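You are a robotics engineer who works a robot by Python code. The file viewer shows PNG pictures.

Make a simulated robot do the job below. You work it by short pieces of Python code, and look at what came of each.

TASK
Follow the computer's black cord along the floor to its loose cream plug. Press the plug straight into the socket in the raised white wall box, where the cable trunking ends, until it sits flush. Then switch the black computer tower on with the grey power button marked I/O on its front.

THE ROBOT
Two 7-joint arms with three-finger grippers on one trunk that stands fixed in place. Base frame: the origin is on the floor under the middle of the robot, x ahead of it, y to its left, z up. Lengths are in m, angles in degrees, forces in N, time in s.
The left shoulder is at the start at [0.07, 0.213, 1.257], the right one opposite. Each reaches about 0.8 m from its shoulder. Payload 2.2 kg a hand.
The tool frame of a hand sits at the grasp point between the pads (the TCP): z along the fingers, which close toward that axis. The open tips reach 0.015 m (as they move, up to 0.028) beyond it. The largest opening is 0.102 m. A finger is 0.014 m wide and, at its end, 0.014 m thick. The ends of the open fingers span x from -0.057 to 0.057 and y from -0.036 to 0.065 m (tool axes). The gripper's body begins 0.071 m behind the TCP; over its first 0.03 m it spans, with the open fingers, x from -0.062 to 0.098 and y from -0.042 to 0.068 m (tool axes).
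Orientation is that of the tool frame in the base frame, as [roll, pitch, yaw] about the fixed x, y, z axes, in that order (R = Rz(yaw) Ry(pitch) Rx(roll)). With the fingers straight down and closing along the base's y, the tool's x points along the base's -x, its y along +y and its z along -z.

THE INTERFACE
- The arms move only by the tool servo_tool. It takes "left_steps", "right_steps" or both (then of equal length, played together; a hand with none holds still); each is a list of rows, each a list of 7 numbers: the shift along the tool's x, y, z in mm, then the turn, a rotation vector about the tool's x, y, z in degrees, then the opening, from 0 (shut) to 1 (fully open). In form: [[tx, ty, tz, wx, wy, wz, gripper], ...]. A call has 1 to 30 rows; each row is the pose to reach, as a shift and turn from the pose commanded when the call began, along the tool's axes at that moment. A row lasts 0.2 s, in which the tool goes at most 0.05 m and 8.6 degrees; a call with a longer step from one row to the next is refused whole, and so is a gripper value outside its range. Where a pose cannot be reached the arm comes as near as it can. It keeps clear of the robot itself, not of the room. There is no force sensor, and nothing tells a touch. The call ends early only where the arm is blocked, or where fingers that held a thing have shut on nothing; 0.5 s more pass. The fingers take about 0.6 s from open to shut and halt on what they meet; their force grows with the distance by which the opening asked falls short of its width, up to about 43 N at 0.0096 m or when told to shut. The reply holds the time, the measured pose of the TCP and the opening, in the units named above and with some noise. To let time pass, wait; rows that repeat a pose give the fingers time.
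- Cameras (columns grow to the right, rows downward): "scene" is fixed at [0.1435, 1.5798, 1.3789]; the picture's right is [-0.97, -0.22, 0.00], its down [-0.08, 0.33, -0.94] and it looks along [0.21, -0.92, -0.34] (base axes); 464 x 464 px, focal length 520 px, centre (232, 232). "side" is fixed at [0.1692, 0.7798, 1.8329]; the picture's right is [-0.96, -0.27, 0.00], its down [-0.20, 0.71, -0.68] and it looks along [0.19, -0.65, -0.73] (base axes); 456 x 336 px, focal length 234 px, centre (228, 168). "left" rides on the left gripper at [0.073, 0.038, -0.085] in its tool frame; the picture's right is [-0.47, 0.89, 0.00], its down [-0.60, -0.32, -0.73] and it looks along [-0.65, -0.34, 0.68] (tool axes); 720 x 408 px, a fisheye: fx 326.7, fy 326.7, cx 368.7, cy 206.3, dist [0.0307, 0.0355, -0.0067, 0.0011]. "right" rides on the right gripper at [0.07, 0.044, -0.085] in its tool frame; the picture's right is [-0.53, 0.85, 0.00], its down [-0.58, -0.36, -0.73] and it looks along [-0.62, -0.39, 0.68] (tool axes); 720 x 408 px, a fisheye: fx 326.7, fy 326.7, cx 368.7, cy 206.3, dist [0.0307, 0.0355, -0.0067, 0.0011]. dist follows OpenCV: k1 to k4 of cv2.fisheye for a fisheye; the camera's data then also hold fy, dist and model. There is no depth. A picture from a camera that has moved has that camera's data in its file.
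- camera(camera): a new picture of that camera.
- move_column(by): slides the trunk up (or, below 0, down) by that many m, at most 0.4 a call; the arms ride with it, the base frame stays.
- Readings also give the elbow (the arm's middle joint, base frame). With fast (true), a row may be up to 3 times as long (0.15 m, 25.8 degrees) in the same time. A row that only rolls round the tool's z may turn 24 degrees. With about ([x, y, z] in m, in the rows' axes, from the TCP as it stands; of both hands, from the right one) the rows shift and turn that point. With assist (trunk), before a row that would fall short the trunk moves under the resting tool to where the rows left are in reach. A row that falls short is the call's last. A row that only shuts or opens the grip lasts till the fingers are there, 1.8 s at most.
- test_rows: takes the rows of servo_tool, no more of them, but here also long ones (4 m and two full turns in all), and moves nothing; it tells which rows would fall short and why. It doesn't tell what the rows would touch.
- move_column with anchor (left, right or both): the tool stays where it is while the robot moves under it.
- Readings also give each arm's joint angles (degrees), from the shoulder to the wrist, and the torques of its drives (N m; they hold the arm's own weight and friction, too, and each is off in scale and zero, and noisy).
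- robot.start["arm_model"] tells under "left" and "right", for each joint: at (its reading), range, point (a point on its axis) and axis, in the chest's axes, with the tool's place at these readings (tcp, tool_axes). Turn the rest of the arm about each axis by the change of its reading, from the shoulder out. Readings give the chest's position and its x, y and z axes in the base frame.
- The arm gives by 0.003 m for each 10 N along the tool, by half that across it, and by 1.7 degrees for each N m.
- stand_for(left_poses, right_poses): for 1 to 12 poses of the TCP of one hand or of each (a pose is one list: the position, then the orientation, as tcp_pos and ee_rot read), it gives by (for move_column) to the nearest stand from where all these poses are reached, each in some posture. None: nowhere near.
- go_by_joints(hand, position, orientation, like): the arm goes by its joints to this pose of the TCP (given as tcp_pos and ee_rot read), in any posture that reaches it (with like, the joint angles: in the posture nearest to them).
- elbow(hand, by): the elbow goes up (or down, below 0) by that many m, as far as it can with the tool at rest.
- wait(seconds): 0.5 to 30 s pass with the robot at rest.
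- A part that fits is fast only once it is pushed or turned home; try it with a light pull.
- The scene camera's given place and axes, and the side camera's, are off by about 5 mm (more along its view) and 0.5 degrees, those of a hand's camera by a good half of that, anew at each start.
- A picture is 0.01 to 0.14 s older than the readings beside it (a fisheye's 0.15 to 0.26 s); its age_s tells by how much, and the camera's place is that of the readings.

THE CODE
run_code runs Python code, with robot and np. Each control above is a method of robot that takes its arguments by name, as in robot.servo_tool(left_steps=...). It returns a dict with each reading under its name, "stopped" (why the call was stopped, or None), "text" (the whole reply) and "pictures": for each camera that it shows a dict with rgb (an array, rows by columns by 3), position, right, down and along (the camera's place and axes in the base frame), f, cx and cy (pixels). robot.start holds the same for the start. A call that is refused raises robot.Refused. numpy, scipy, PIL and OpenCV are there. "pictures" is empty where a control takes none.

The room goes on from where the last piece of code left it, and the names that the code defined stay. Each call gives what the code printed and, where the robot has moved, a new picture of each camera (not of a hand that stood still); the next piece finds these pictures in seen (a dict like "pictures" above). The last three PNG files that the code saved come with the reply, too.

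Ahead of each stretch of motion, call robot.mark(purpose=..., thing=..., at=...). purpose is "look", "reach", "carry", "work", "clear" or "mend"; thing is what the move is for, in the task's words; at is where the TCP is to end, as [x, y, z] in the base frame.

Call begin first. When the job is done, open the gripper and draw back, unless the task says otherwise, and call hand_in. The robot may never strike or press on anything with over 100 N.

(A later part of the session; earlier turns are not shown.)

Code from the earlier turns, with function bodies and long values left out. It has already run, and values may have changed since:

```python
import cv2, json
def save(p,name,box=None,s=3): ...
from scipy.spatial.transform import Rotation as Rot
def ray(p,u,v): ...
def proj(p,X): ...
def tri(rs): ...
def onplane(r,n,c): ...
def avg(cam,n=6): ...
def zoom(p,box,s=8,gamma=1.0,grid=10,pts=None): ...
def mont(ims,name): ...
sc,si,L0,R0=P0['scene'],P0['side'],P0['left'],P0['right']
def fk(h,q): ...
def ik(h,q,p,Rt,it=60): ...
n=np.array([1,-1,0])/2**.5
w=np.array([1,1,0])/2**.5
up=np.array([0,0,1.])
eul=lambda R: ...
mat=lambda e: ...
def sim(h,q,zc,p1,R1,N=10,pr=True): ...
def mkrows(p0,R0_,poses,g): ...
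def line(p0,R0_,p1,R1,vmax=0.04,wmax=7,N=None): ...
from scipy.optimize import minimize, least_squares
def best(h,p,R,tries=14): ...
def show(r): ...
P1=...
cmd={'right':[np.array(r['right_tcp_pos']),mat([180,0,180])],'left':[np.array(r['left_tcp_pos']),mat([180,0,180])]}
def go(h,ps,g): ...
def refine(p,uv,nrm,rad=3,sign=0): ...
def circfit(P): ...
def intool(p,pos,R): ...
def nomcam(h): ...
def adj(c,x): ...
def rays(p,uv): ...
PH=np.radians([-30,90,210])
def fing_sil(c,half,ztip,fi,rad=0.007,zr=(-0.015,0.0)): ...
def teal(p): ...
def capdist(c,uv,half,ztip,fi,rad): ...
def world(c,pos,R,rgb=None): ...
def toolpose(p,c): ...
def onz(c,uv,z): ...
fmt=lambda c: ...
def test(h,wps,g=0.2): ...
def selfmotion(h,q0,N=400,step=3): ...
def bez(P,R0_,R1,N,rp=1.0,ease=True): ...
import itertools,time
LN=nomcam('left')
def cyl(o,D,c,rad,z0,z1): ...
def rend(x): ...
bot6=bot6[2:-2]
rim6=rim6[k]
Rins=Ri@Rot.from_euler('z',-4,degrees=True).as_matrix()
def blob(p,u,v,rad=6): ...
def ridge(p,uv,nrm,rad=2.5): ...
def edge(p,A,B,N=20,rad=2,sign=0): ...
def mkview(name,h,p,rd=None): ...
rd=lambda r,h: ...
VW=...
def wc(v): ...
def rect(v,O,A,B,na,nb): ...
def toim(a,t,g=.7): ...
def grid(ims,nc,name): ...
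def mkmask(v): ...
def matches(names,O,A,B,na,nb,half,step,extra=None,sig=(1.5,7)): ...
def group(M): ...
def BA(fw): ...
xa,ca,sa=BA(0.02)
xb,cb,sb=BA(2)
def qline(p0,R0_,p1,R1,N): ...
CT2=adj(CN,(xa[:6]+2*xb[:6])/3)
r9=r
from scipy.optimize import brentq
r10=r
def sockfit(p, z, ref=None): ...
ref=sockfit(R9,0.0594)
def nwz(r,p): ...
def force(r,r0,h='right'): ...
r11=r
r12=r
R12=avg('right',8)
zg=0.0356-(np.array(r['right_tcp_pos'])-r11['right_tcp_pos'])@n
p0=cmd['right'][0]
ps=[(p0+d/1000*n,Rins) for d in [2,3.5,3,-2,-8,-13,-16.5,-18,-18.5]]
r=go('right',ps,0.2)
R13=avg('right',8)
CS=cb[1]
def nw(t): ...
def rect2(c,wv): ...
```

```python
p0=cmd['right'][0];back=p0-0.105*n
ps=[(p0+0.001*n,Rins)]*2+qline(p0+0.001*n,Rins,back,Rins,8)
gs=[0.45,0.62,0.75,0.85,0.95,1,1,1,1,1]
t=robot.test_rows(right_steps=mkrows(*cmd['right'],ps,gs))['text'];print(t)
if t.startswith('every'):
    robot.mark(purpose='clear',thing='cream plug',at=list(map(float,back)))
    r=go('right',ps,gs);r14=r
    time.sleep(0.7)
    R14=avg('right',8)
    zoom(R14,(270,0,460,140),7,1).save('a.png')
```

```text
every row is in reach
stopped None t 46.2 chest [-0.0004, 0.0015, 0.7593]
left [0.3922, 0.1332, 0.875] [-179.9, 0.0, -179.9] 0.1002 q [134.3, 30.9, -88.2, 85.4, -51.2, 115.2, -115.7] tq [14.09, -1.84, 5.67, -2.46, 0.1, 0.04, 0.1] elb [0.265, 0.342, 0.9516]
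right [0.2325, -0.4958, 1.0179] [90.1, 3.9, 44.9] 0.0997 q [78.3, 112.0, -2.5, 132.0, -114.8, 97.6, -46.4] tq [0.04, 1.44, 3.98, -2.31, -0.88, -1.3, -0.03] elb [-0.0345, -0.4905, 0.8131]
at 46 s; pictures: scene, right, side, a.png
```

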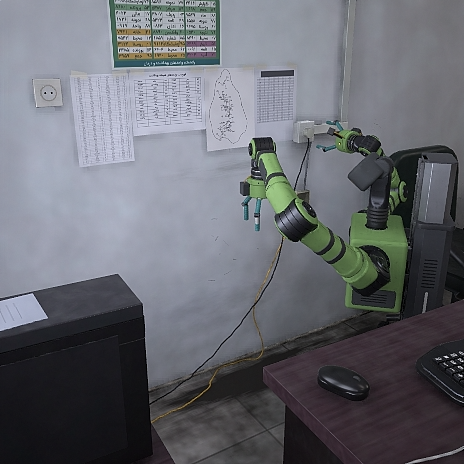

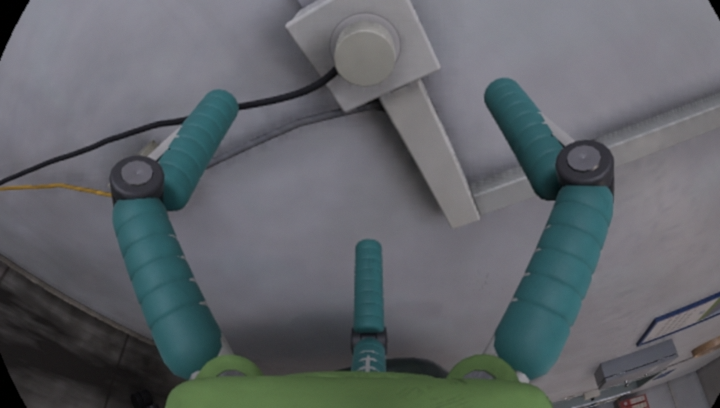

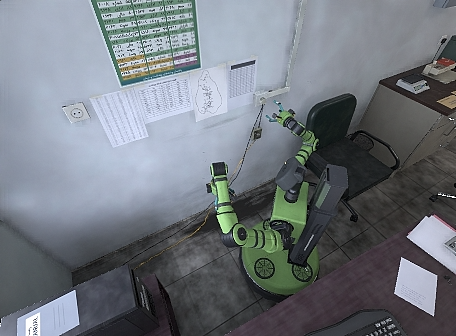

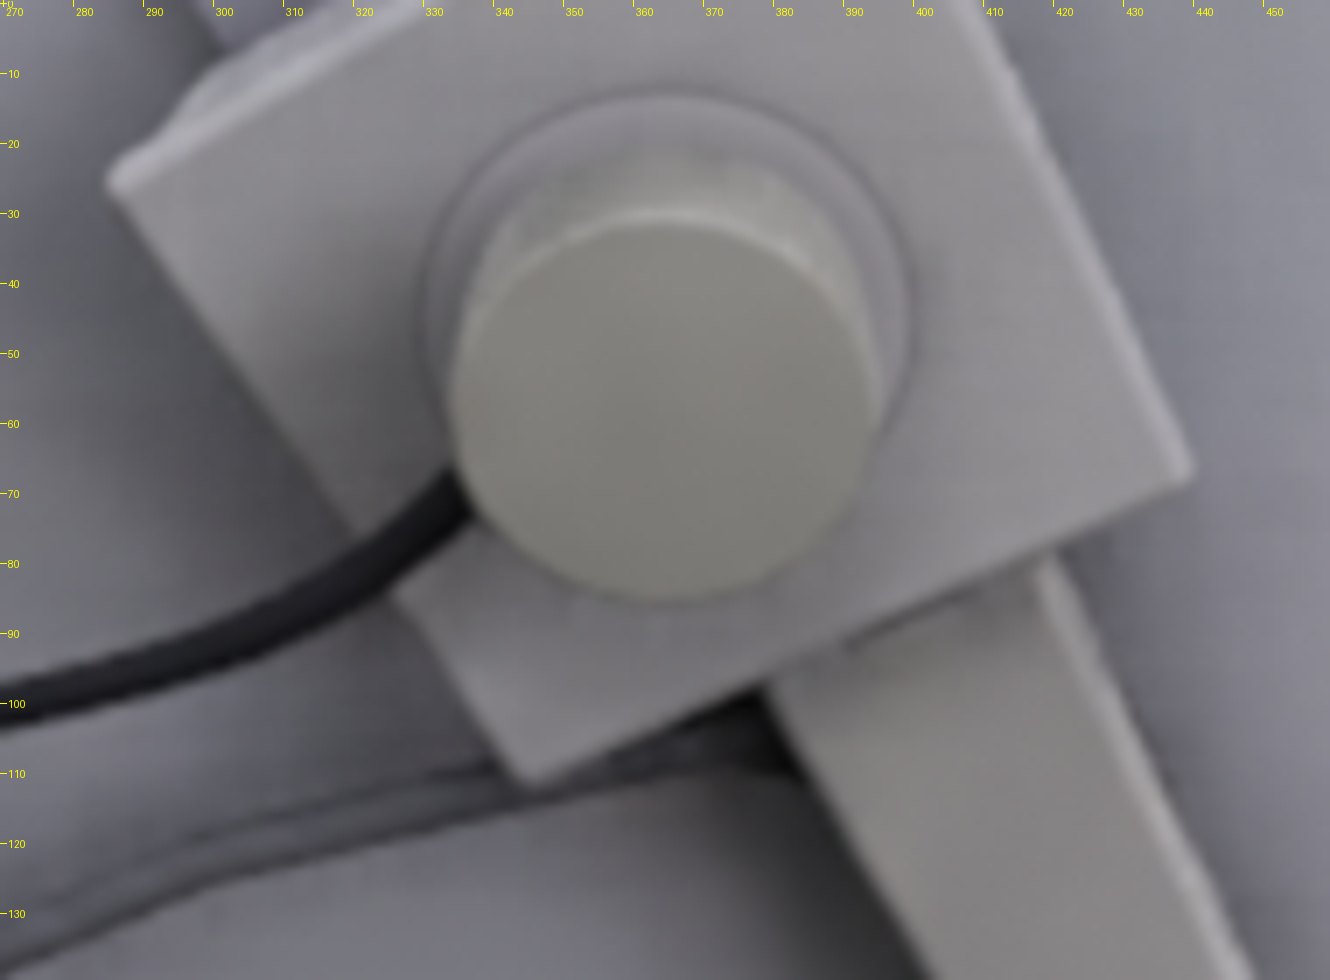

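```python
a=np.radians(np.linspace(-200,20,50));ring14=ridge(R14,np.c_[364.7+35.2*np.cos(a),44.5+32.3*np.sin(a)],np.c_[np.cos(a),np.sin(a)],1.5)
z14=brentq(lambda z:circfit(onz(CT2,ring14,z))[1]-0.0248,.05,.2);print(z14,fmt(circfit(onz(CT2,ring14,z14))))
far=np.array([[365,85.3]]);near=np.array([[364,31]])
for dz in [0.022,0.024,0.026]:print(dz,((onz(CT2,far,z14-dz)+onz(CT2,near,z14-dz))/2*1000).round(2))
for z in [0.006,0.008,0.010]:print('held',round(0.0321-z,4),((onz(CT2,np.array([[364,201.2]]),z)+onz(CT2,np.array([[362,125]]),z))/2*1000).round(2))
for z in [0.76,0.78]:print('desk edge n',[round(onplane(ray(c,*u),up,z)@n,3) for c,u in [(sc,(263,366.5)),(sc,(463,300)),(si,(226,335)),(si,(405,236))]])
def Rpress(t):
    t=np.radians(t);z=w*np.cos(t)-up*np.sin(t);e=-(up*np.cos(t)+w*np.sin(t))
    return np.c_[e,np.cross(z,e),z]@Rot.from_euler('z',-30,degrees=True).as_matrix()
RP=Rpress(20);BT=0.851*w+0.067*n+0.755*up
PP=BT-0.12*w+0.01*up
cmd['left']=[np.array([0.3917,0.1333,0.8745]),mat([180,0,-179.9])]
ql=sim('left',r['left_joint angles'],0.76,PP,RP,N=8);sim('left',ql,0.76,BT-0.02*w,RP,N=2)
ps=qline(*cmd['left'],PP,RP,24)
print(robot.test_rows(left_steps=mkrows(*cmd['left'],ps+qline(PP,RP,BT-0.015*w,RP,4),1))['text'])
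```

```text
0.1383791676918455 (array([0.7, 0.2]), np.float64(24.8), np.float64(0.1))
0.022 [[ -0.25  -0.43 116.38]]
0.024 [[  0.4    0.   114.38]]
0.026 [[  1.05   0.44 112.38]]
held 0.0261 [[0.47 0.28 6.  ]]
held 0.0241 [[-0.93 -0.65  8.  ]]
held 0.0221 [[-2.34 -1.58 10.  ]]
desk edge n [np.float64(-0.287), np.float64(-0.321), np.float64(-0.309), np.float64(-0.387)]
desk edge n [np.float64(-0.311), np.float64(-0.344), np.float64(-0.311), np.float64(-0.388)]
0.12 [ 135.   39.  -90.   93.  -60.  111. -112.] 0.0 tcp [0.41 0.18 0.86] elb [0.25 0.38 0.94] n -0.09 wr [0.38 0.17 1.07]
0.25 [ 136.   46.  -93.  100.  -70.  107. -108.] 0.0 tcp [0.43 0.22 0.85] elb [0.23 0.41 0.93] n -0.13 wr [0.37 0.2  1.05]
0.38 [ 136.   52.  -96.  107.  -81.  103. -104.] 0.0 tcp [0.46 0.26 0.83] elb [0.22 0.43 0.91] n -0.15 wr [0.36 0.23 1.02]
0.5 [135.  58. -99. 112. -93. 100. -98.] 0.0 tcp [0.48 0.3  0.82] elb [0.2  0.45 0.89] n -0.18 wr [0.36 0.25 0.99]
0.62 [ 134.   63. -102.  115. -106.   96.  -92.] 0.0 tcp [0.5  0.34 0.81] elb [0.19 0.47 0.87] n -0.2 wr [0.37 0.27 0.95]
0.75 [ 130.   67. -106.  117. -120.   92.  -84.] 0.0 tcp [0.52 0.39 0.79] elb [0.18 0.48 0.85] n -0.21 wr [0.38 0.29 0.92]
0.88 [ 126.   69. -110.  115. -134.   89.  -75.] 0.0 tcp [0.54 0.43 0.78] elb [0.18 0.48 0.83] n -0.21 wr [0.4  0.31 0.88]
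1.0 [ 121.   69. -113.  110. -147.   86.  -64.] 0.0 tcp [0.56 0.47 0.76] elb [0.19 0.48 0.82] n -0.21 wr [0.42 0.33 0.84]
0.5 [ 119.   66. -113.   99. -148.   77.  -67.] 0.0 tcp [0.6  0.5  0.76] elb [0.2  0.48 0.82] n -0.19 wr [0.46 0.36 0.83]
1.0 [ 116.   62. -114.   85. -146.   67.  -69.] 0.0 tcp [0.63 0.54 0.76] elb [0.22 0.47 0.82] n -0.17 wr [0.49 0.4  0.83]
every row is in reach
at 46 s; pictures: scene, side
```

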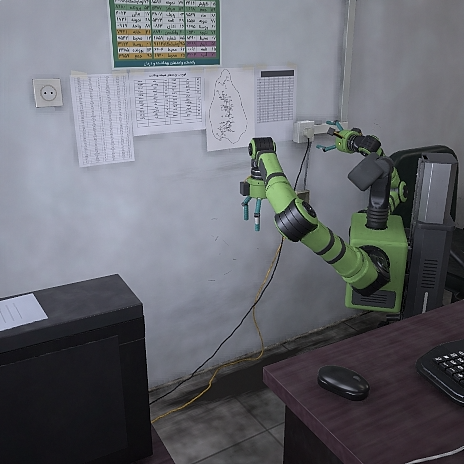

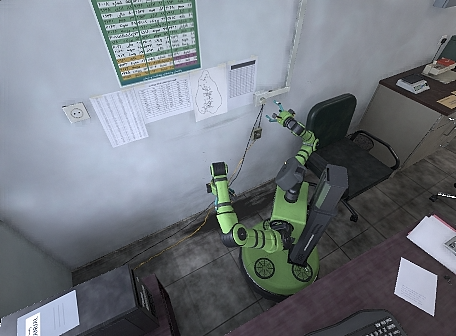

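```python
def recal(c,pairs):
    X=np.array([p[0] for p in pairs]);U=np.array([p[1] for p in pairs])
    s=least_squares(lambda x:np.r_[(proj(adj(c,x),X)-U).ravel()/0.5,x[:3]/5,x[3:]/0.5],np.zeros(6));print(s.x.round(2),s.fun[:-6].round(1));return adj(c,s.x)
sk=0.653*n-0.1855*w+1.0177*up;pt=np.array([0.5122,-0.009,0.043]);osk=tri([ray(CS['R0'],667,305),ray(CS['L0'],493,344)])[0]
sc2=recal(sc,[(sk,(306,131.9)),(pt,(232.3,409.4)),(osk,(48,92.7))]);si2=recal(si,[(sk,(261.1,99.3)),(pt,(213.5,240.6)),(osk,(76.7,113)),(np.array([0.705,0.4374,0.4317]),(154,273))])
for z in [0.75,0.77,0.79]:print(z,'desk edge n,w',[(round(float(p@n),3),round(float(p@w),2)) for p in [onplane(ray(c,*u),up,z) for c,u in [(sc2,(263,366.5)),(sc2,(463,300)),(si2,(226,335)),(si2,(405,226))]]])
P_=np.array([cmd['left'][0],[0.54,0.29,0.85],PP]);t=np.linspace(0,1,25)[1:];s_=6*t**2-8*t**3+3*t**4
rv=Rot.from_matrix(RP@cmd['left'][1].T).as_rotvec()
ps=[((1-a)**2*P_[0]+2*a*(1-a)*P_[1]+a*a*P_[2],Rot.from_rotvec(rv*a).as_matrix()@cmd['left'][1]) for a in s_]
print(np.degrees(np.linalg.norm(rv))*np.diff(s_).max())
print(robot.test_rows(left_steps=mkrows(*cmd['left'],ps+qline(PP,RP,BT-0.015*w,RP,4),1))['text'])
```

```text
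[ 0.3  10.02  3.28  0.33  0.02  0.04] [ 1.1  1.2  0.6 -0.2 -1.5 -0.7]
[-0.45  1.14  1.92 -0.09  0.08 -0.08] [ 0.5  1.2 -0.   1.  -1.4 -0.4  1.3 -1.3]
0.75 desk edge n,w [(-0.287, 0.69), (-0.323, 0.09), (-0.309, 0.61), (-0.354, -0.42)]
0.77 desk edge n,w [(-0.31, 0.71), (-0.345, 0.12), (-0.311, 0.61), (-0.356, -0.4)]
0.79 desk edge n,w [(-0.334, 0.73), (-0.368, 0.16), (-0.313, 0.61), (-0.357, -0.38)]
7.295971129742937
every row is in reach
at 46 s; pictures: scene, side
```

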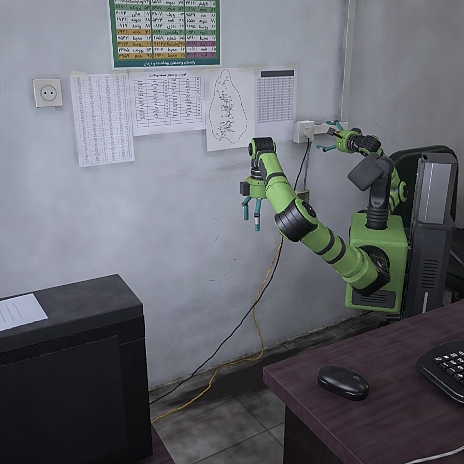

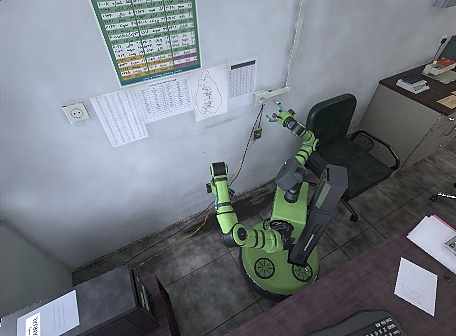

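```python
robot.mark(purpose='reach',thing='grey power button marked I/O',at=list(map(float,PP)))
gs=list(np.r_[np.linspace(0.95,0.15,14),np.zeros(10)])
r=go('left',ps,gs);r15=r
time.sleep(0.7)
L15=avg('left',10)
zoom(L15,(180,0,620,260),3.3,.6,20).save('a.png')
```

```text
stopped None t 51.4 chest [-0.0004, 0.0015, 0.7592]
left [0.5629, 0.4691, 0.763] [-126.4, 54.5, -75.7] 0.0002 q [130.3, 66.5, -124.5, 110.4, -144.8, 83.7, -60.2] tq [13.27, -7.28, 8.02, -1.36, -1.28, 0.12, 0.14] elb [0.1913, 0.4796, 0.8394]
right [0.2323, -0.4956, 1.018] [90.1, 3.9, 45.0] 0.0997 q [78.3, 111.9, -2.4, 132.0, -114.8, 97.6, -46.5] tq [-0.47, 1.49, 3.84, -2.36, -0.96, -1.28, 0.06] elb [-0.0349, -0.4925, 0.8122]
at 51 s; pictures: scene, left, side, a.png
```

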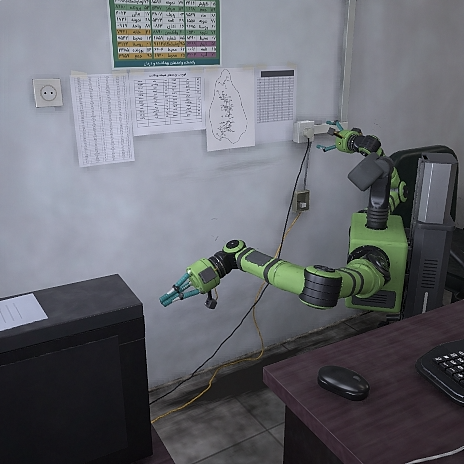

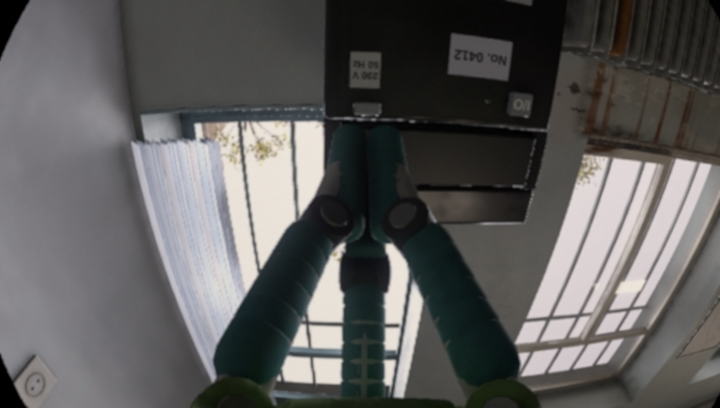

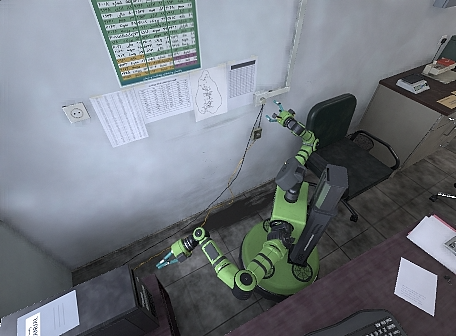

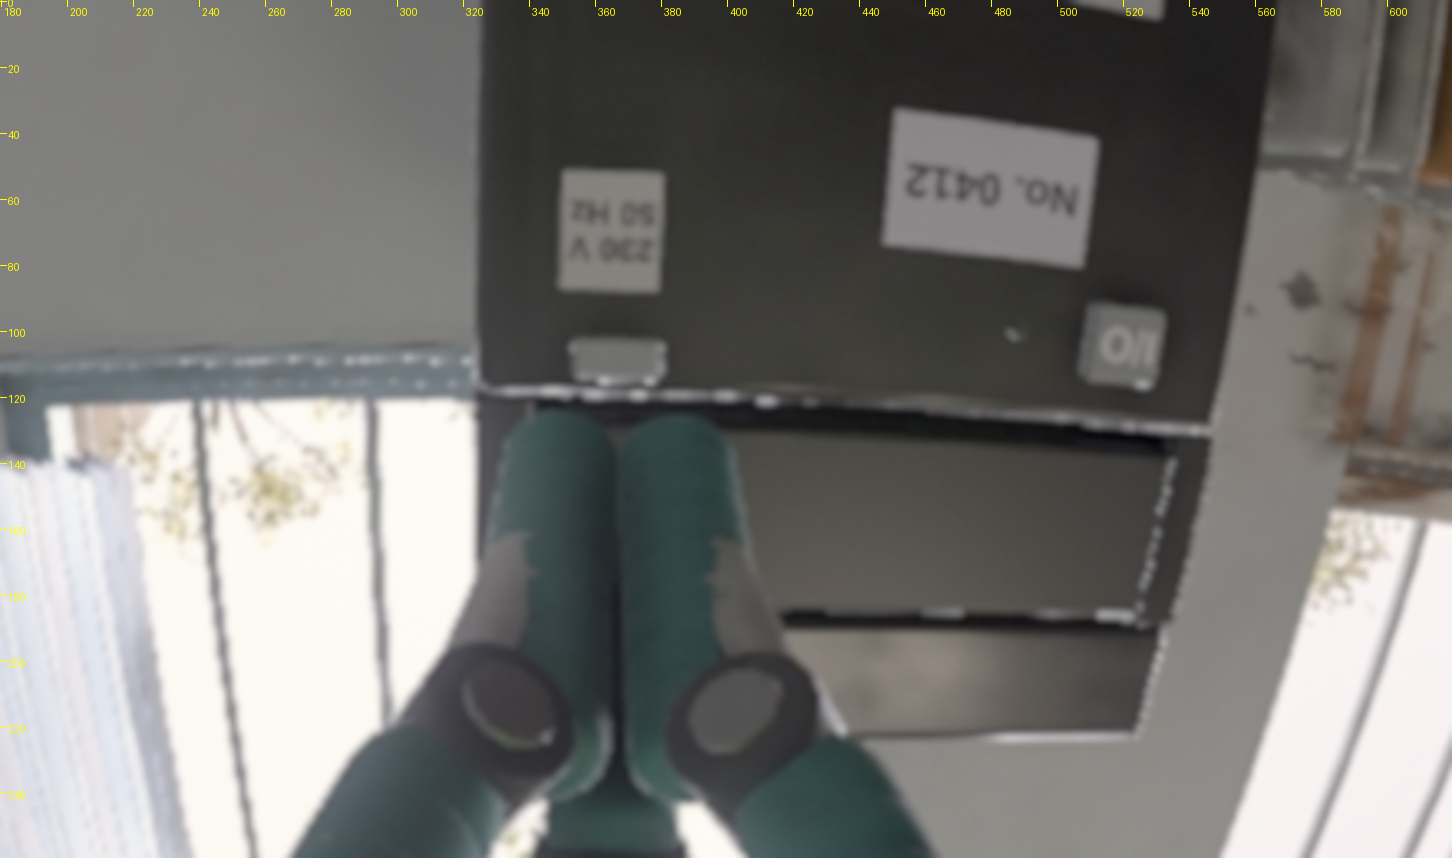

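```python
LT2=adj(LN,(xa[6:12]+4*xb[6:12])/5)
v15=mkview('L15','left',L15,rd(r15,'left'));W15=world(LT2,v15['pos'],v15['R'],L15['rgb']);print(v15['pos'],PP)
nwz_=lambda p:np.array([p@n,p@w,p[2]]).round(4)
for u15,u1 in [((350,50.5),(702.3,96)),((381.2,51.3),(712.3,85)),((348.7,87.3),(714,106.3))]:
    t=tri([ray(W15,*u15),ray(CS['L1'],*u1)]);print(nwz_(t[0]),t[1])
t=tri([ray(W15,365,69.3),ray(CS['L0'],583,9.5),ray(CS['L1'],713.2,95.6)]);print('sticker',nwz_(t[0]),t[1]);st_=t[0]
t=tri([ray(W15,524.5,223),ray(sc2,142,303.5)]);print('top corner',nwz_(t[0]),t[1])
for u in [(326,117),(412,120.8),(480,125),(546,130),(470,222.8),(524,222.5)]:print(u,nwz_(onplane(ray(W15,*u),w,st_@w)))
for u in [(521.5,104.2),(510.5,91.5),(533,93),(530,117.5),(509,115.5),(486.5,100.5)]:print('btn',nwz_(onplane(ray(W15,*u),w,st_@w-0.004)))
# closed finger tips
xx=np.array([1.0,24.])
for it in range(3):
    ob=[]
    for fi in range(2):
        uv,nn_=fing_sil(LT2,xx[0]/1000,xx[1]/1000,fi);e,st=refine(teal(L15),uv[-7:],nn_[-7:],5,-1);ob.append((fi,e))
    s=least_squares(lambda x:np.r_[np.concatenate([capdist(LT2,e,x[0]/1000,x[1]/1000,fi,0.0068) for fi,e in ob]),0],xx,loss='soft_l1',f_scale=.2);xx=s.x
print(xx)
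mont([zoom(L15,(470,80,550,135),10,.6),zoom(L15,(320,110,410,170),8,.6,pts=np.r_[ob[0][1],ob[1][1]])],'a.png')
```

```text
[0.5639 0.4686 0.7633] [0.5643 0.4695 0.765 ]
[0.0776 0.8523 0.7181] [0.0011, 0.0011]
[0.0561 0.8541 0.718 ] [0.0005, 0.0005]
[0.078  0.8544 0.7435] [0.0012, 0.0012]
sticker [0.0674 0.8527 0.731 ] [0.0014, 0.0009, 0.0009]
top corner [-0.0872  0.8681  0.8552] [0.0001, 0.0001]
(326, 117) [0.0923 0.8527 0.7648]
(412, 120.8) [0.0315 0.8527 0.7654]
(480, 125) [-0.0196  0.8527  0.765 ]
(546, 130) [-0.0762  0.8527  0.7635]
(470, 222.8) [-0.0256  0.8527  0.8473]
(524, 222.5) [-0.0767  0.8527  0.8462]
btn [-0.0485  0.8487  0.7455]
btn [-0.038   0.8487  0.7374]
btn [-0.0565  0.8487  0.7362]
btn [-0.0575  0.8487  0.7547]
btn [-0.0398  0.8487  0.755 ]
btn [-0.0204  0.8487  0.7459]
[ 1.6957 25.2903]
at 51 s; pictures: a.png
```

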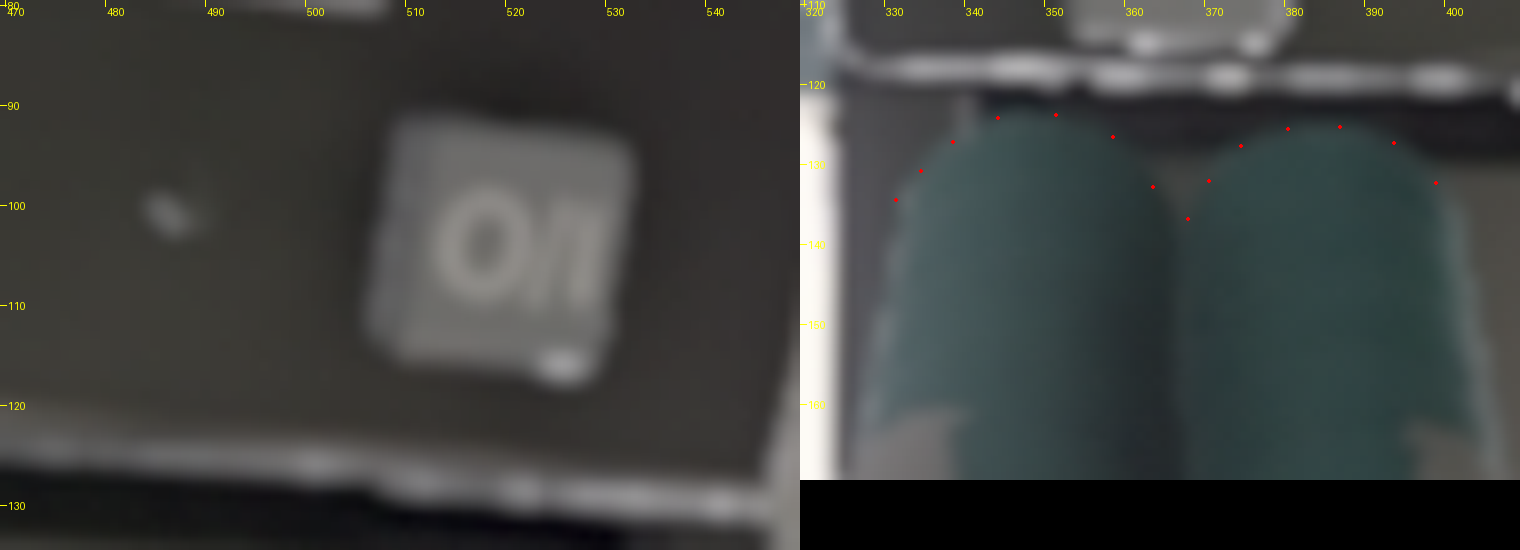

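```python
def Rp2(pitch,yaw,roll): return Rot.from_euler('z',yaw,degrees=True).as_matrix()@Rpress(pitch)@Rot.from_euler('z',roll,degrees=True).as_matrix()
tips=np.array([[0.0085*np.cos(a),0.0085*np.sin(a),0.0183] for a in PH])
B=-0.0485*n+0.849*w+0.746*up
for pr in [(8,22,25),(8,22,-25),(20,20,30),(20,20,-30)]:
    R_=Rp2(*pr);tw=tips@R_.T;i=(tw@w).argmax();tc=B-0.007*w-tw[i];print(pr,i,((tw@w)*1000).round(1))
    ql=sim('left',r['left_joint angles'],0.76,tc-0.025*w,R_,N=3)
    print(robot.test_rows(left_steps=mkrows(*cmd['left'],qline(*cmd['left'],tc-0.025*w,R_,10)+qline(tc-0.025*w,R_,tc+0.01*w,R_,3),0))['text'])
```

```text
(8, 22, 25) 2 [17.7 13.5 19.1]
0.33 [ 130.   67. -128.  107. -149.   86.  -65.] 0.0 tcp [0.55 0.51 0.76] elb [0.19 0.48 0.83] n -0.21 wr [0.43 0.35 0.82]
0.67 [ 129.   68. -132.  103. -155.   88.  -70.] 0.0 tcp [0.54 0.55 0.75] elb [0.19 0.48 0.83] n -0.21 wr [0.44 0.37 0.8 ]
1.0 [ 127.   68. -136.   98. -160.   89.  -73.] 0.0 tcp [0.53 0.6  0.74] elb [0.19 0.48 0.82] n -0.21 wr [0.45 0.4  0.77]
every row is in reach
(8, 22, -25) 0 [19.9 14.1 16.5]
0.33 [ 128.   69. -126.  109. -153.   86.  -49.] 0.0 tcp [0.55 0.51 0.76] elb [0.18 0.49 0.83] n -0.22 wr [0.43 0.35 0.81]
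0.67 [ 125.   71. -126.  105. -159.   88.  -39.] 0.0 tcp [0.54 0.56 0.75] elb [0.18 0.49 0.82] n -0.22 wr [0.43 0.38 0.79]
1.0 [ 122.   71. -126.   99. -163.   90.  -28.] 0.0 tcp [0.53 0.6  0.75] elb [0.18 0.49 0.81] n -0.22 wr [0.45 0.4  0.78]
every row is in reach
(20, 20, 30) 2 [15.2 13.3 20. ]
0.33 [ 132.   68. -127.  106. -144.   85.  -70.] 0.0 tcp [0.55 0.51 0.76] elb [0.18 0.48 0.84] n -0.21 wr [0.43 0.36 0.83]
0.67 [ 132.   69. -130.  102. -145.   85.  -79.] 0.0 tcp [0.54 0.55 0.75] elb [0.18 0.49 0.83] n -0.22 wr [0.44 0.38 0.83]
1.0 [ 132.   69. -133.   96. -147.   85.  -88.] 0.0 tcp [0.53 0.6  0.75] elb [0.18 0.49 0.83] n -0.22 wr [0.45 0.41 0.82]
every row is in reach
(20, 20, -30) 0 [19.1 12.3 17.1]
0.33 [ 129.   69. -124.  107. -148.   86.  -50.] 0.0 tcp [0.55 0.51 0.76] elb [0.18 0.49 0.83] n -0.22 wr [0.43 0.35 0.83]
0.67 [ 127.   71. -123.  103. -149.   87.  -41.] 0.0 tcp [0.54 0.56 0.76] elb [0.18 0.49 0.82] n -0.22 wr [0.43 0.38 0.83]
1.0 [ 126.   72. -122.   96. -149.   87.  -32.] 0.0 tcp [0.53 0.6  0.75] elb [0.17 0.49 0.82] n -0.23 wr [0.44 0.42 0.83]
every row is in reach
at 51 s; pictures: scene, side
```

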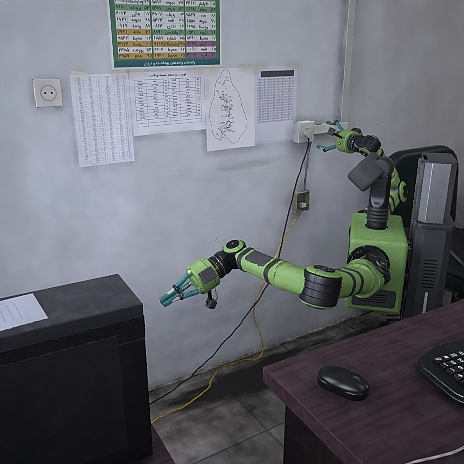

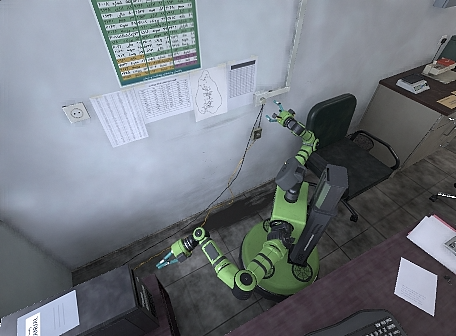

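```python
RB=Rp2(20,20,22);tw=tips@RB.T;print((tw@w*1000).round(1));TC=B-0.007*w-tw[2]
robot.mark(purpose='reach',thing='grey power button marked I/O',at=list(map(float,TC-0.025*w)))
r=go('left',qline(*cmd['left'],TC-0.025*w,RB,11),0);r16=r
time.sleep(0.7)
L16=avg('left',10)
v16=mkview('L16','left',L16,rd(r16,'left'));W16=world(LT2,v16['pos'],v16['R'],L16['rgb']);print(v16['pos'],cmd['left'][0])
F15=[(450.5,32),(512.7,41),(508,80.5),(447,73.3),(486.5,100.5)]
pts=proj(W16,np.array([onplane(ray(W15,*u),w,st_@w) for u in F15]+[B+a*n*.0095+b_*up*.0095 for a in(-1,1) for b_ in (-1,1)]))
print(pts)
zoom(L16,(220,20,520,240),4.5,.6,20,pts=pts).save('a.png')
```

```text
[15.8 12.9 19.8]
stopped None t 54.1 chest [-0.0003, 0.0015, 0.7592]
left [0.5327, 0.595, 0.7436] [-158.8, 68.5, -92.1] 0.0002 q [128.8, 69.8, -128.8, 95.9, -147.8, 85.8, -80.2] tq [14.01, -7.63, 7.93, -0.66, -1.41, 0.16, 0.02] elb [0.1787, 0.4904, 0.8267]
right [0.2324, -0.4956, 1.018] [90.1, 3.9, 45.0] 0.0997 q [78.3, 111.9, -2.4, 132.0, -114.8, 97.6, -46.5] tq [-0.39, 1.63, 3.9, -2.29, -0.96, -1.38, 0.02] elb [-0.0349, -0.4925, 0.8122]
[0.5329 0.5948 0.7431] [0.5321 0.5953 0.7449]
[[208.6383 115.4878]
 [296.0418  78.6453]
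 [317.155  132.7994]
 [232.6456 167.8436]
 [301.9812 173.0497]
 [362.5687 130.7325]
 [374.2479 165.0058]
 [326.7769 144.4196]
 [339.8765 178.5166]]
at 54 s; pictures: scene, left, side, a.png
```

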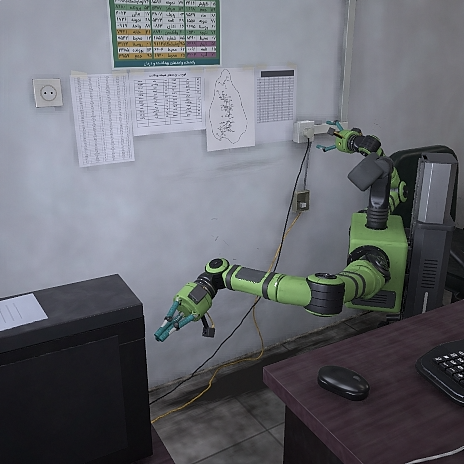

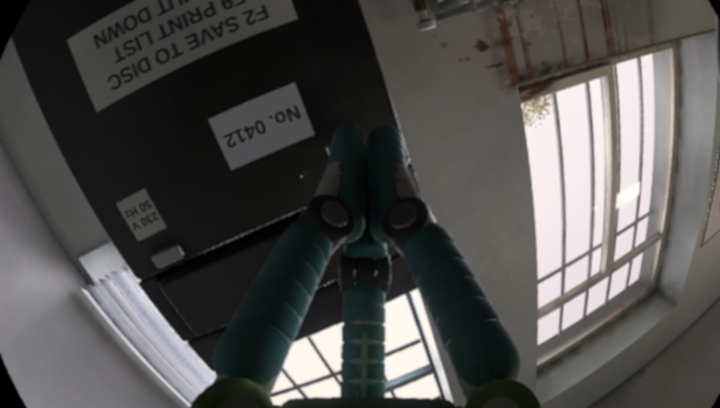

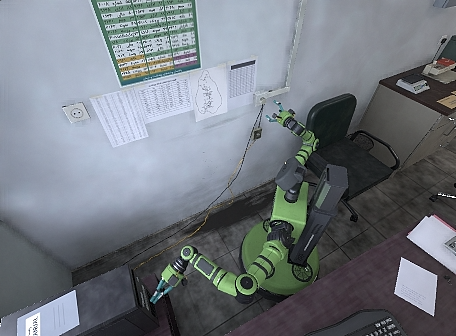

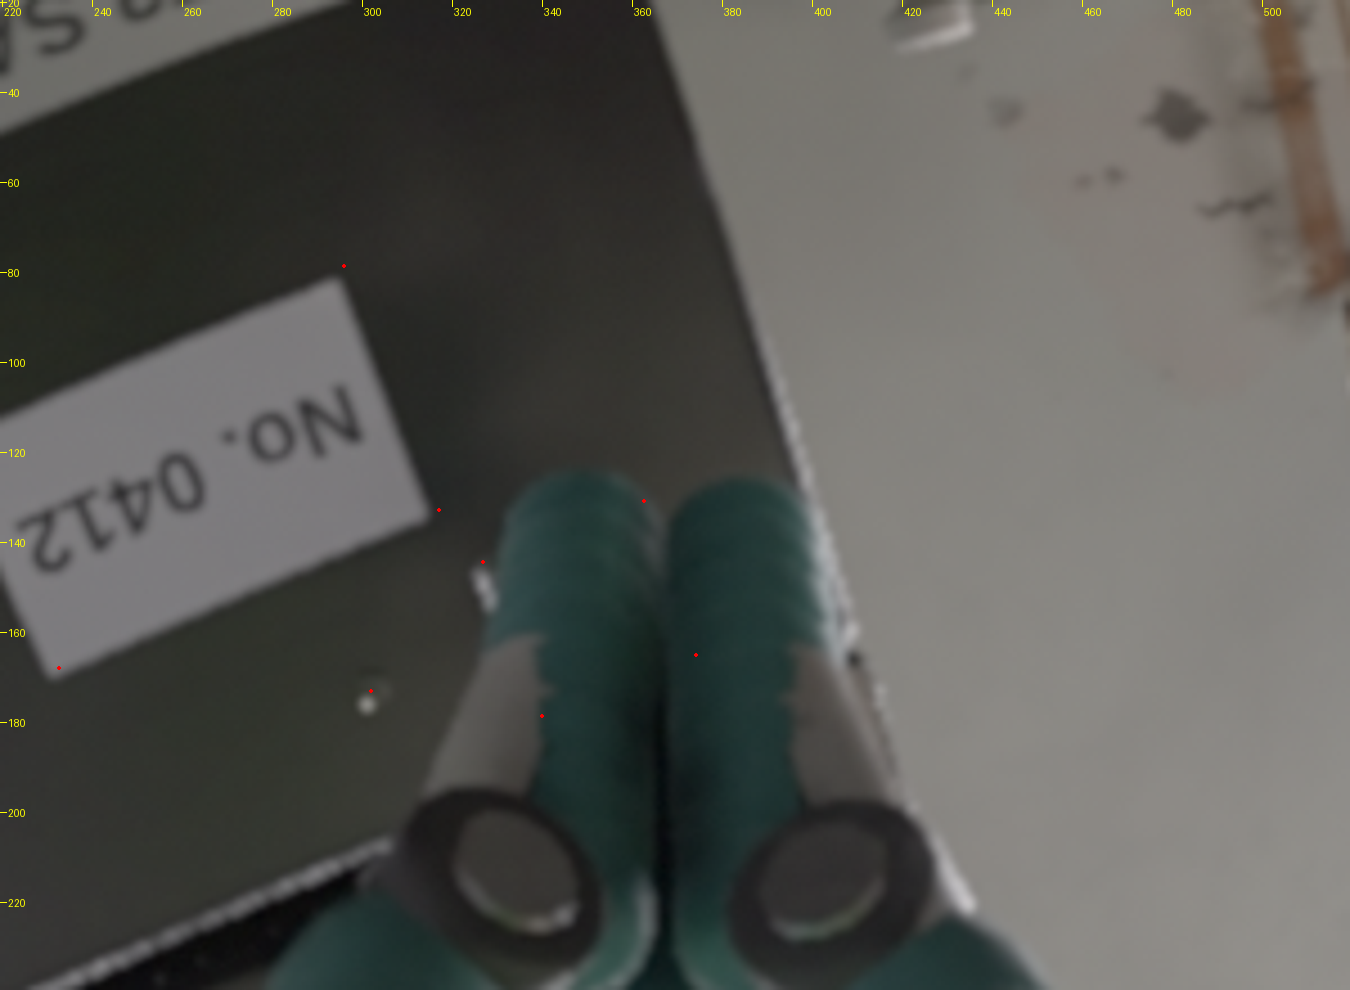

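```python
ws=[]
for u15,u16 in [(F15[1],(295,80.5)),(F15[2],(315.5,134.5)),(F15[3],(230.7,170.7)),((486,101),(301,176))]:
    t=tri([ray(W15,*u15),ray(W16,*u16)]);print(nwz_(t[0]),t[1]);ws.append(t[0]@w)
wf=np.mean(ws[:3]);B=onplane(ray(W15,521,104.2),w,wf-0.0045);print(wf,nwz_(B))
assert abs(wf-0.852)<0.004
TC=B-0.007*w-tw[2]+0.001*up
robot.mark(purpose='work',thing='grey power button marked I/O',at=list(map(float,TC+0.006*w)))
p0=cmd['left'][0];p1=TC+0.006*w
ps=[(p0+a*(p1-p0),RB) for a in [0.15,0.38,0.58,0.73,0.84,0.93,0.98,1]]
r=go('left',ps,0);r17=r
L17=avg('left',3);print(nwz_(np.array(r['left_tcp_pos'])),nwz_(p1));force(r,r16,'left')
zoom(L17,(220,60,480,260),5,.6,20).save('a.png')
```

```text
[-0.0357  0.8508  0.7017] [0.0003, 0.0003]
[-0.0356  0.8502  0.7299] [0.0001, 0.0001]
[0.0103 0.8495 0.73  ] [0.0003, 0.0003]
[-0.021   0.8508  0.7468] [0.0003, 0.0003]
0.85017231035002 [-0.0465  0.8457  0.7452]
stopped None t 56.1 chest [-0.0005, 0.0015, 0.7592]
left [0.5536, 0.6129, 0.7432] [-158.8, 68.5, -92.1] 0.0002 q [126.1, 66.5, -128.3, 87.8, -146.5, 80.5, -81.1] tq [14.01, -8.43, 7.67, -1.26, -1.29, -0.19, 0.11] elb [0.1928, 0.4805, 0.8305]
right [0.2321, -0.4956, 1.0181] [90.1, 3.9, 45.0] 0.0997 q [78.3, 111.9, -2.4, 132.0, -114.8, 97.6, -46.5] tq [-0.51, 1.34, 3.7, -2.22, -0.96, -1.34, 0.01] elb [-0.0349, -0.4925, 0.8122]
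[-0.0419  0.8248  0.7432] [-0.0427  0.8249  0.7451]
F n,w,z [ 0.8  2.8 -0.9]
at 56 s; pictures: scene, left, side, a.png
```

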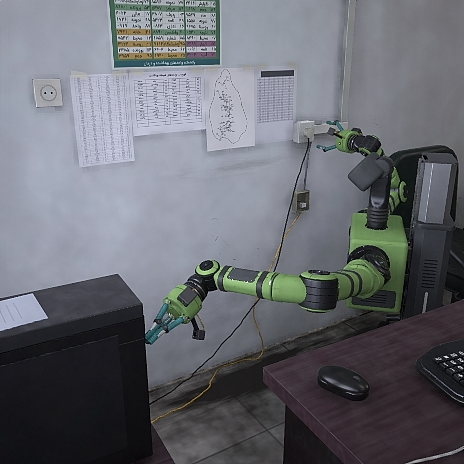

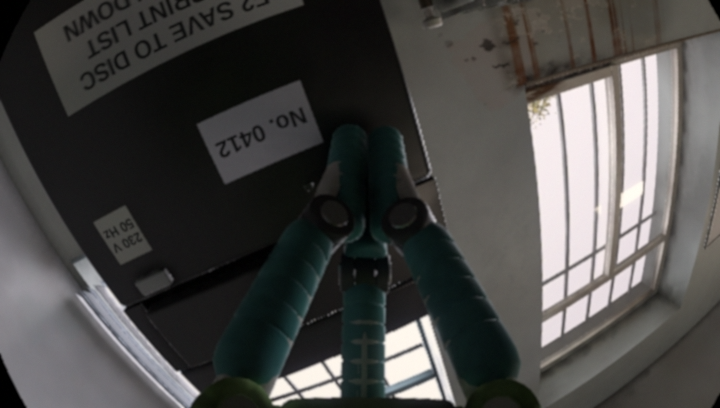

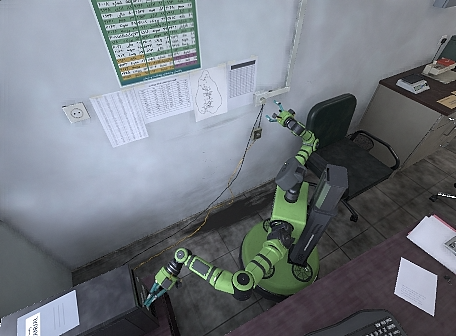

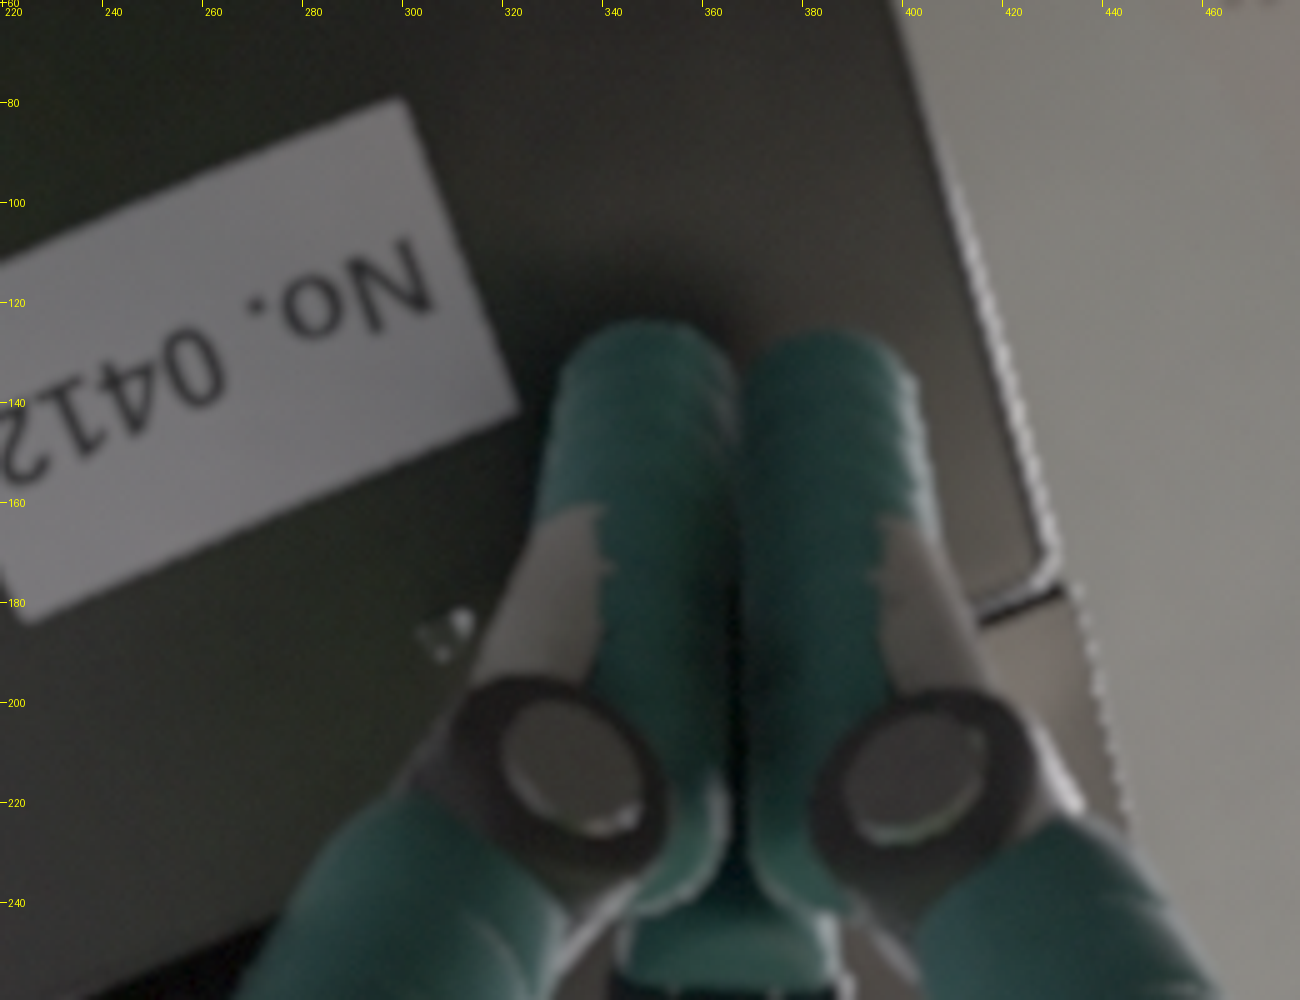

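```python
L17=avg('left',6)
v17=mkview('L17','left',L17,rd(r17,'left'));W17=world(LT2,v17['pos'],v17['R'],L17['rgb']);print(nwz_(v17['pos']))
for u15,u16,u17 in [(F15[1],(295,80.5),(299.8,78)),(F15[2],(315.5,134.5),(323.7,141.6)),(F15[3],(230.7,170.7),(225,185))]:
    t=tri([ray(W15,*u15),ray(W16,*u16),ray(W17,*u17)]);print(nwz_(t[0]),t[1],proj(W17,t[0]))
print('tips',[nwz_(v17['pos']+v17['R']@t+0.007*w) for t in tips])
zoom(L17,(280,150,350,210),10,.6,20).save('a.png')
```

```text
[-0.042   0.8245  0.7431]
[-0.0358  0.851   0.7017] [0.0004, 0.0002, 0.0002] [[299.287   77.7222]]
[-0.0357  0.8506  0.7298] [0.0, 0.0003, 0.0003] [[323.697 142.263]]
[0.01   0.8504 0.7302] [0.0004, 0.0005, 0.0005] [[223.752  185.0809]]
tips [array([-0.0423,  0.8473,  0.7305]), array([-0.0557,  0.8443,  0.7357]), array([-0.046 ,  0.8513,  0.7442])]
at 56 s; pictures: a.png
```

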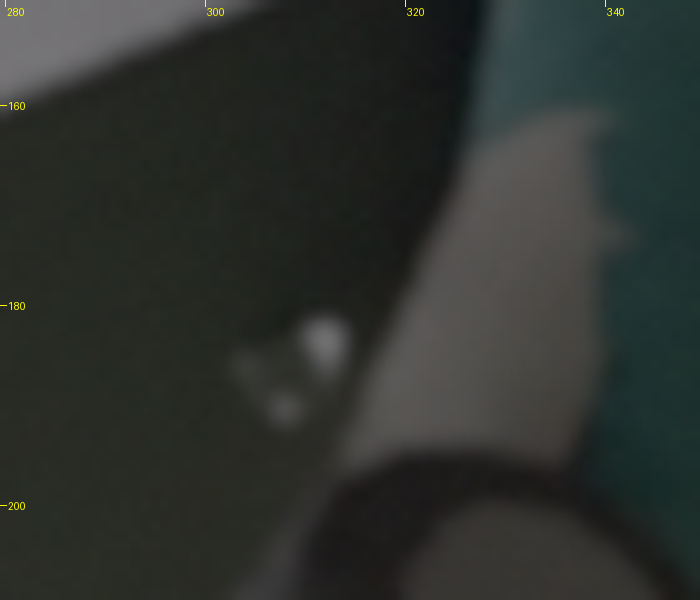

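```python
p0=cmd['left'][0]
r=go('left',[(p0+d/1000*w,RB) for d in [1.7,2.8,3.2]],0);r18=r
L18=avg('left',4);print(nwz_(np.array(r['left_tcp_pos'])),nwz_(toolpose(L18,LN)[0]),nwz_(cmd['left'][0]));force(r,r16,'left')
zoom(L18,(220,60,480,260),5,.6,20).save('a.png')
```

```text
stopped None t 57.1 chest [-0.0006, 0.0014, 0.7592]
left [0.5551, 0.6138, 0.7434] [-158.9, 68.5, -92.2] 0.0002 q [125.7, 66.2, -128.2, 86.8, -146.3, 79.9, -81.3] tq [14.44, -7.91, 7.93, -2.0, -1.73, -0.33, 0.03] elb [0.1963, 0.4785, 0.8269]
right [0.232, -0.4957, 1.0181] [90.1, 3.9, 45.0] 0.0997 q [78.3, 111.9, -2.4, 132.0, -114.8, 97.6, -46.5] tq [-0.53, 1.37, 4.06, -2.03, -0.97, -1.29, 0.02] elb [-0.0349, -0.4925, 0.8122]
[-0.0415  0.8265  0.7434] [-0.0417  0.827   0.7433] [-0.0427  0.8281  0.7451]
F n,w,z [0.2 6.2 0. ]
at 57 s; pictures: scene, side, a.png
```

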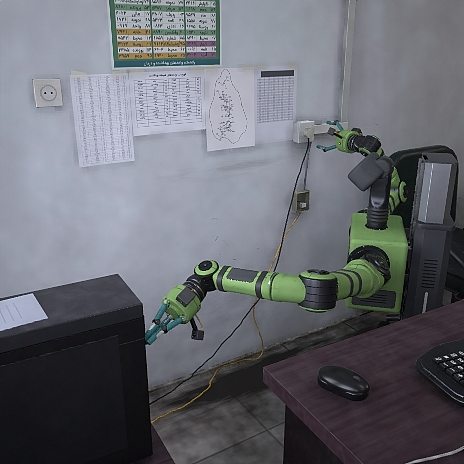

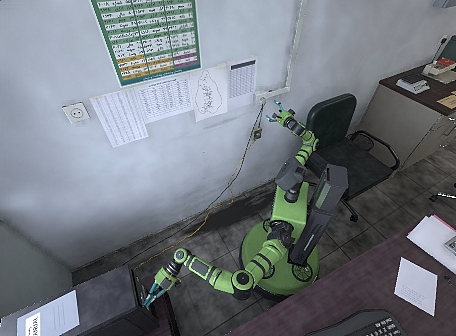

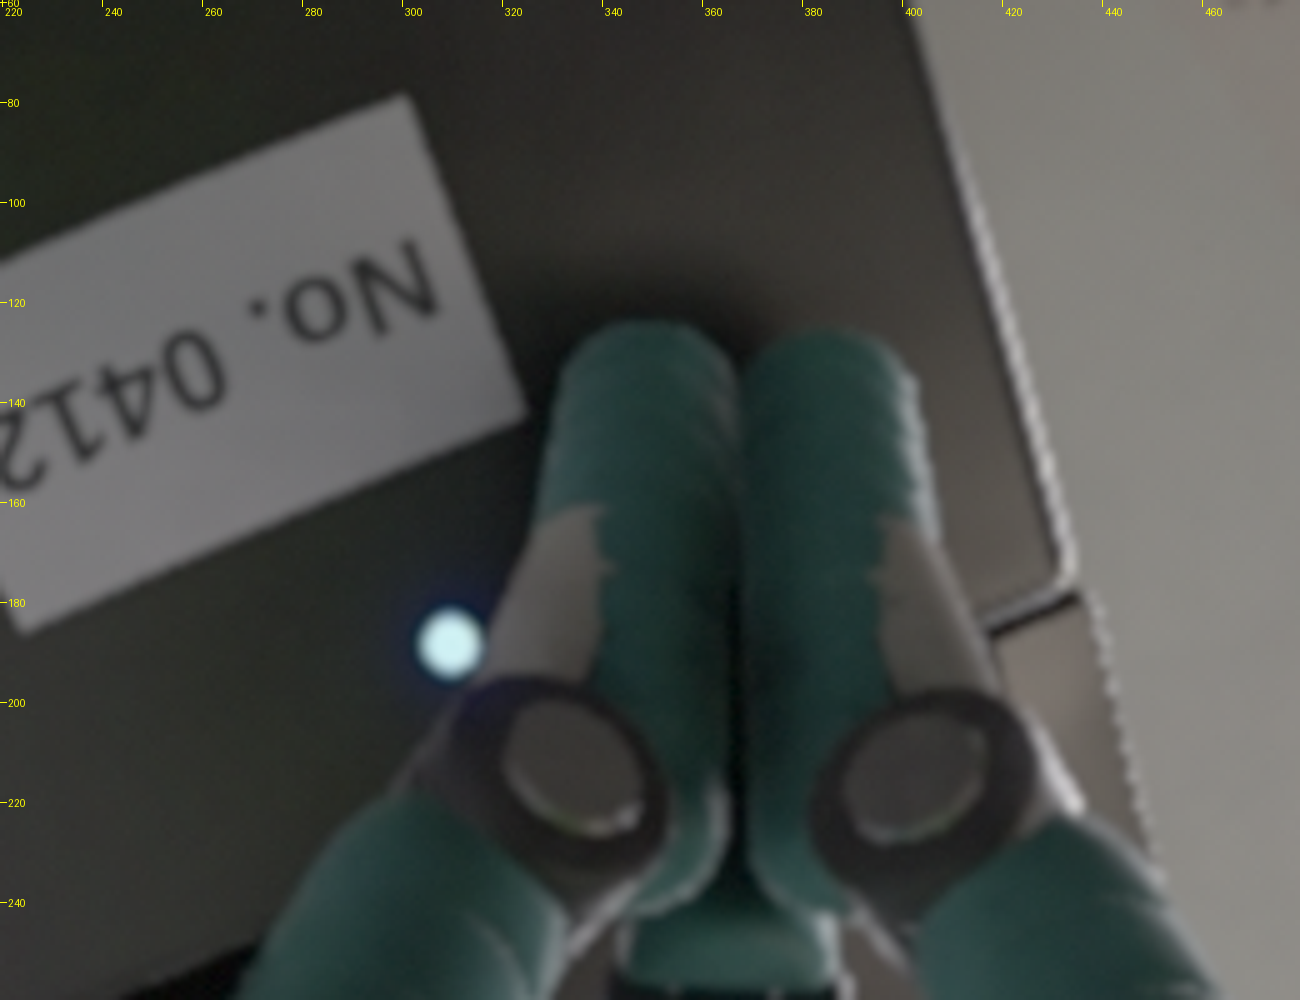

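```python
p0=cmd['left'][0];p1=p0-0.13*RB[:,2]+0.01*up+0.01*n
ps=qline(p0,RB,p1,RB,10);gs=[0,0,0,0.2,0.4,0.6,0.8,1,1,1]
ql=sim('left',r['left_joint angles'],0.76,p1,RB,N=2)
t=robot.test_rows(left_steps=mkrows(*cmd['left'],ps,gs))['text'];print(t)
el=fk('left',ql)[2][3]
if t.startswith('every') and el@n>-0.26:
    robot.mark(purpose='clear',thing='grey power button marked I/O',at=list(map(float,p1)))
    r=go('left',ps,gs)
    time.sleep(1)
    L19=avg('left',4);R19=avg('right',6)
    print('plug picture change',np.abs(R19['rgb']-R14['rgb'])[10:100,320:410].mean())
    mont([zoom(L19,(260,0,460,150),4,.6,20),zoom(R19,(290,0,440,130),4.6,1,20)],'a.png')
```

```text
0.5 [ 131.   66. -126.   99. -144.   92.  -80.] 0.0 tcp [0.53 0.56 0.77] elb [0.19 0.48 0.84] n -0.21 wr [0.45 0.37 0.84]
1.0 [ 134.   63. -124.  108. -140.  104.  -78.] 0.0 tcp [0.51 0.5  0.8 ] elb [0.19 0.47 0.86] n -0.2 wr [0.43 0.32 0.87]
every row is in reach
stopped None t 59.4 chest [-0.0004, 0.0014, 0.7592]
left [0.5117, 0.4987, 0.7984] [-159.1, 68.5, -92.5] 0.0994 q [132.7, 63.6, -121.9, 108.2, -140.6, 104.5, -78.2] tq [13.49, -6.56, 7.37, -0.97, -1.32, 0.22, 0.12] elb [0.1957, 0.472, 0.8571]
right [0.2322, -0.4957, 1.018] [90.1, 3.9, 45.0] 0.0997 q [78.3, 112.0, -2.4, 132.0, -114.8, 97.6, -46.5] tq [-0.4, 1.12, 4.02, -2.14, -0.97, -1.28, 0.04] elb [-0.0348, -0.4944, 0.8125]
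plug picture change 1.5302160493827162
at 59 s; pictures: scene, left, side, a.png
```

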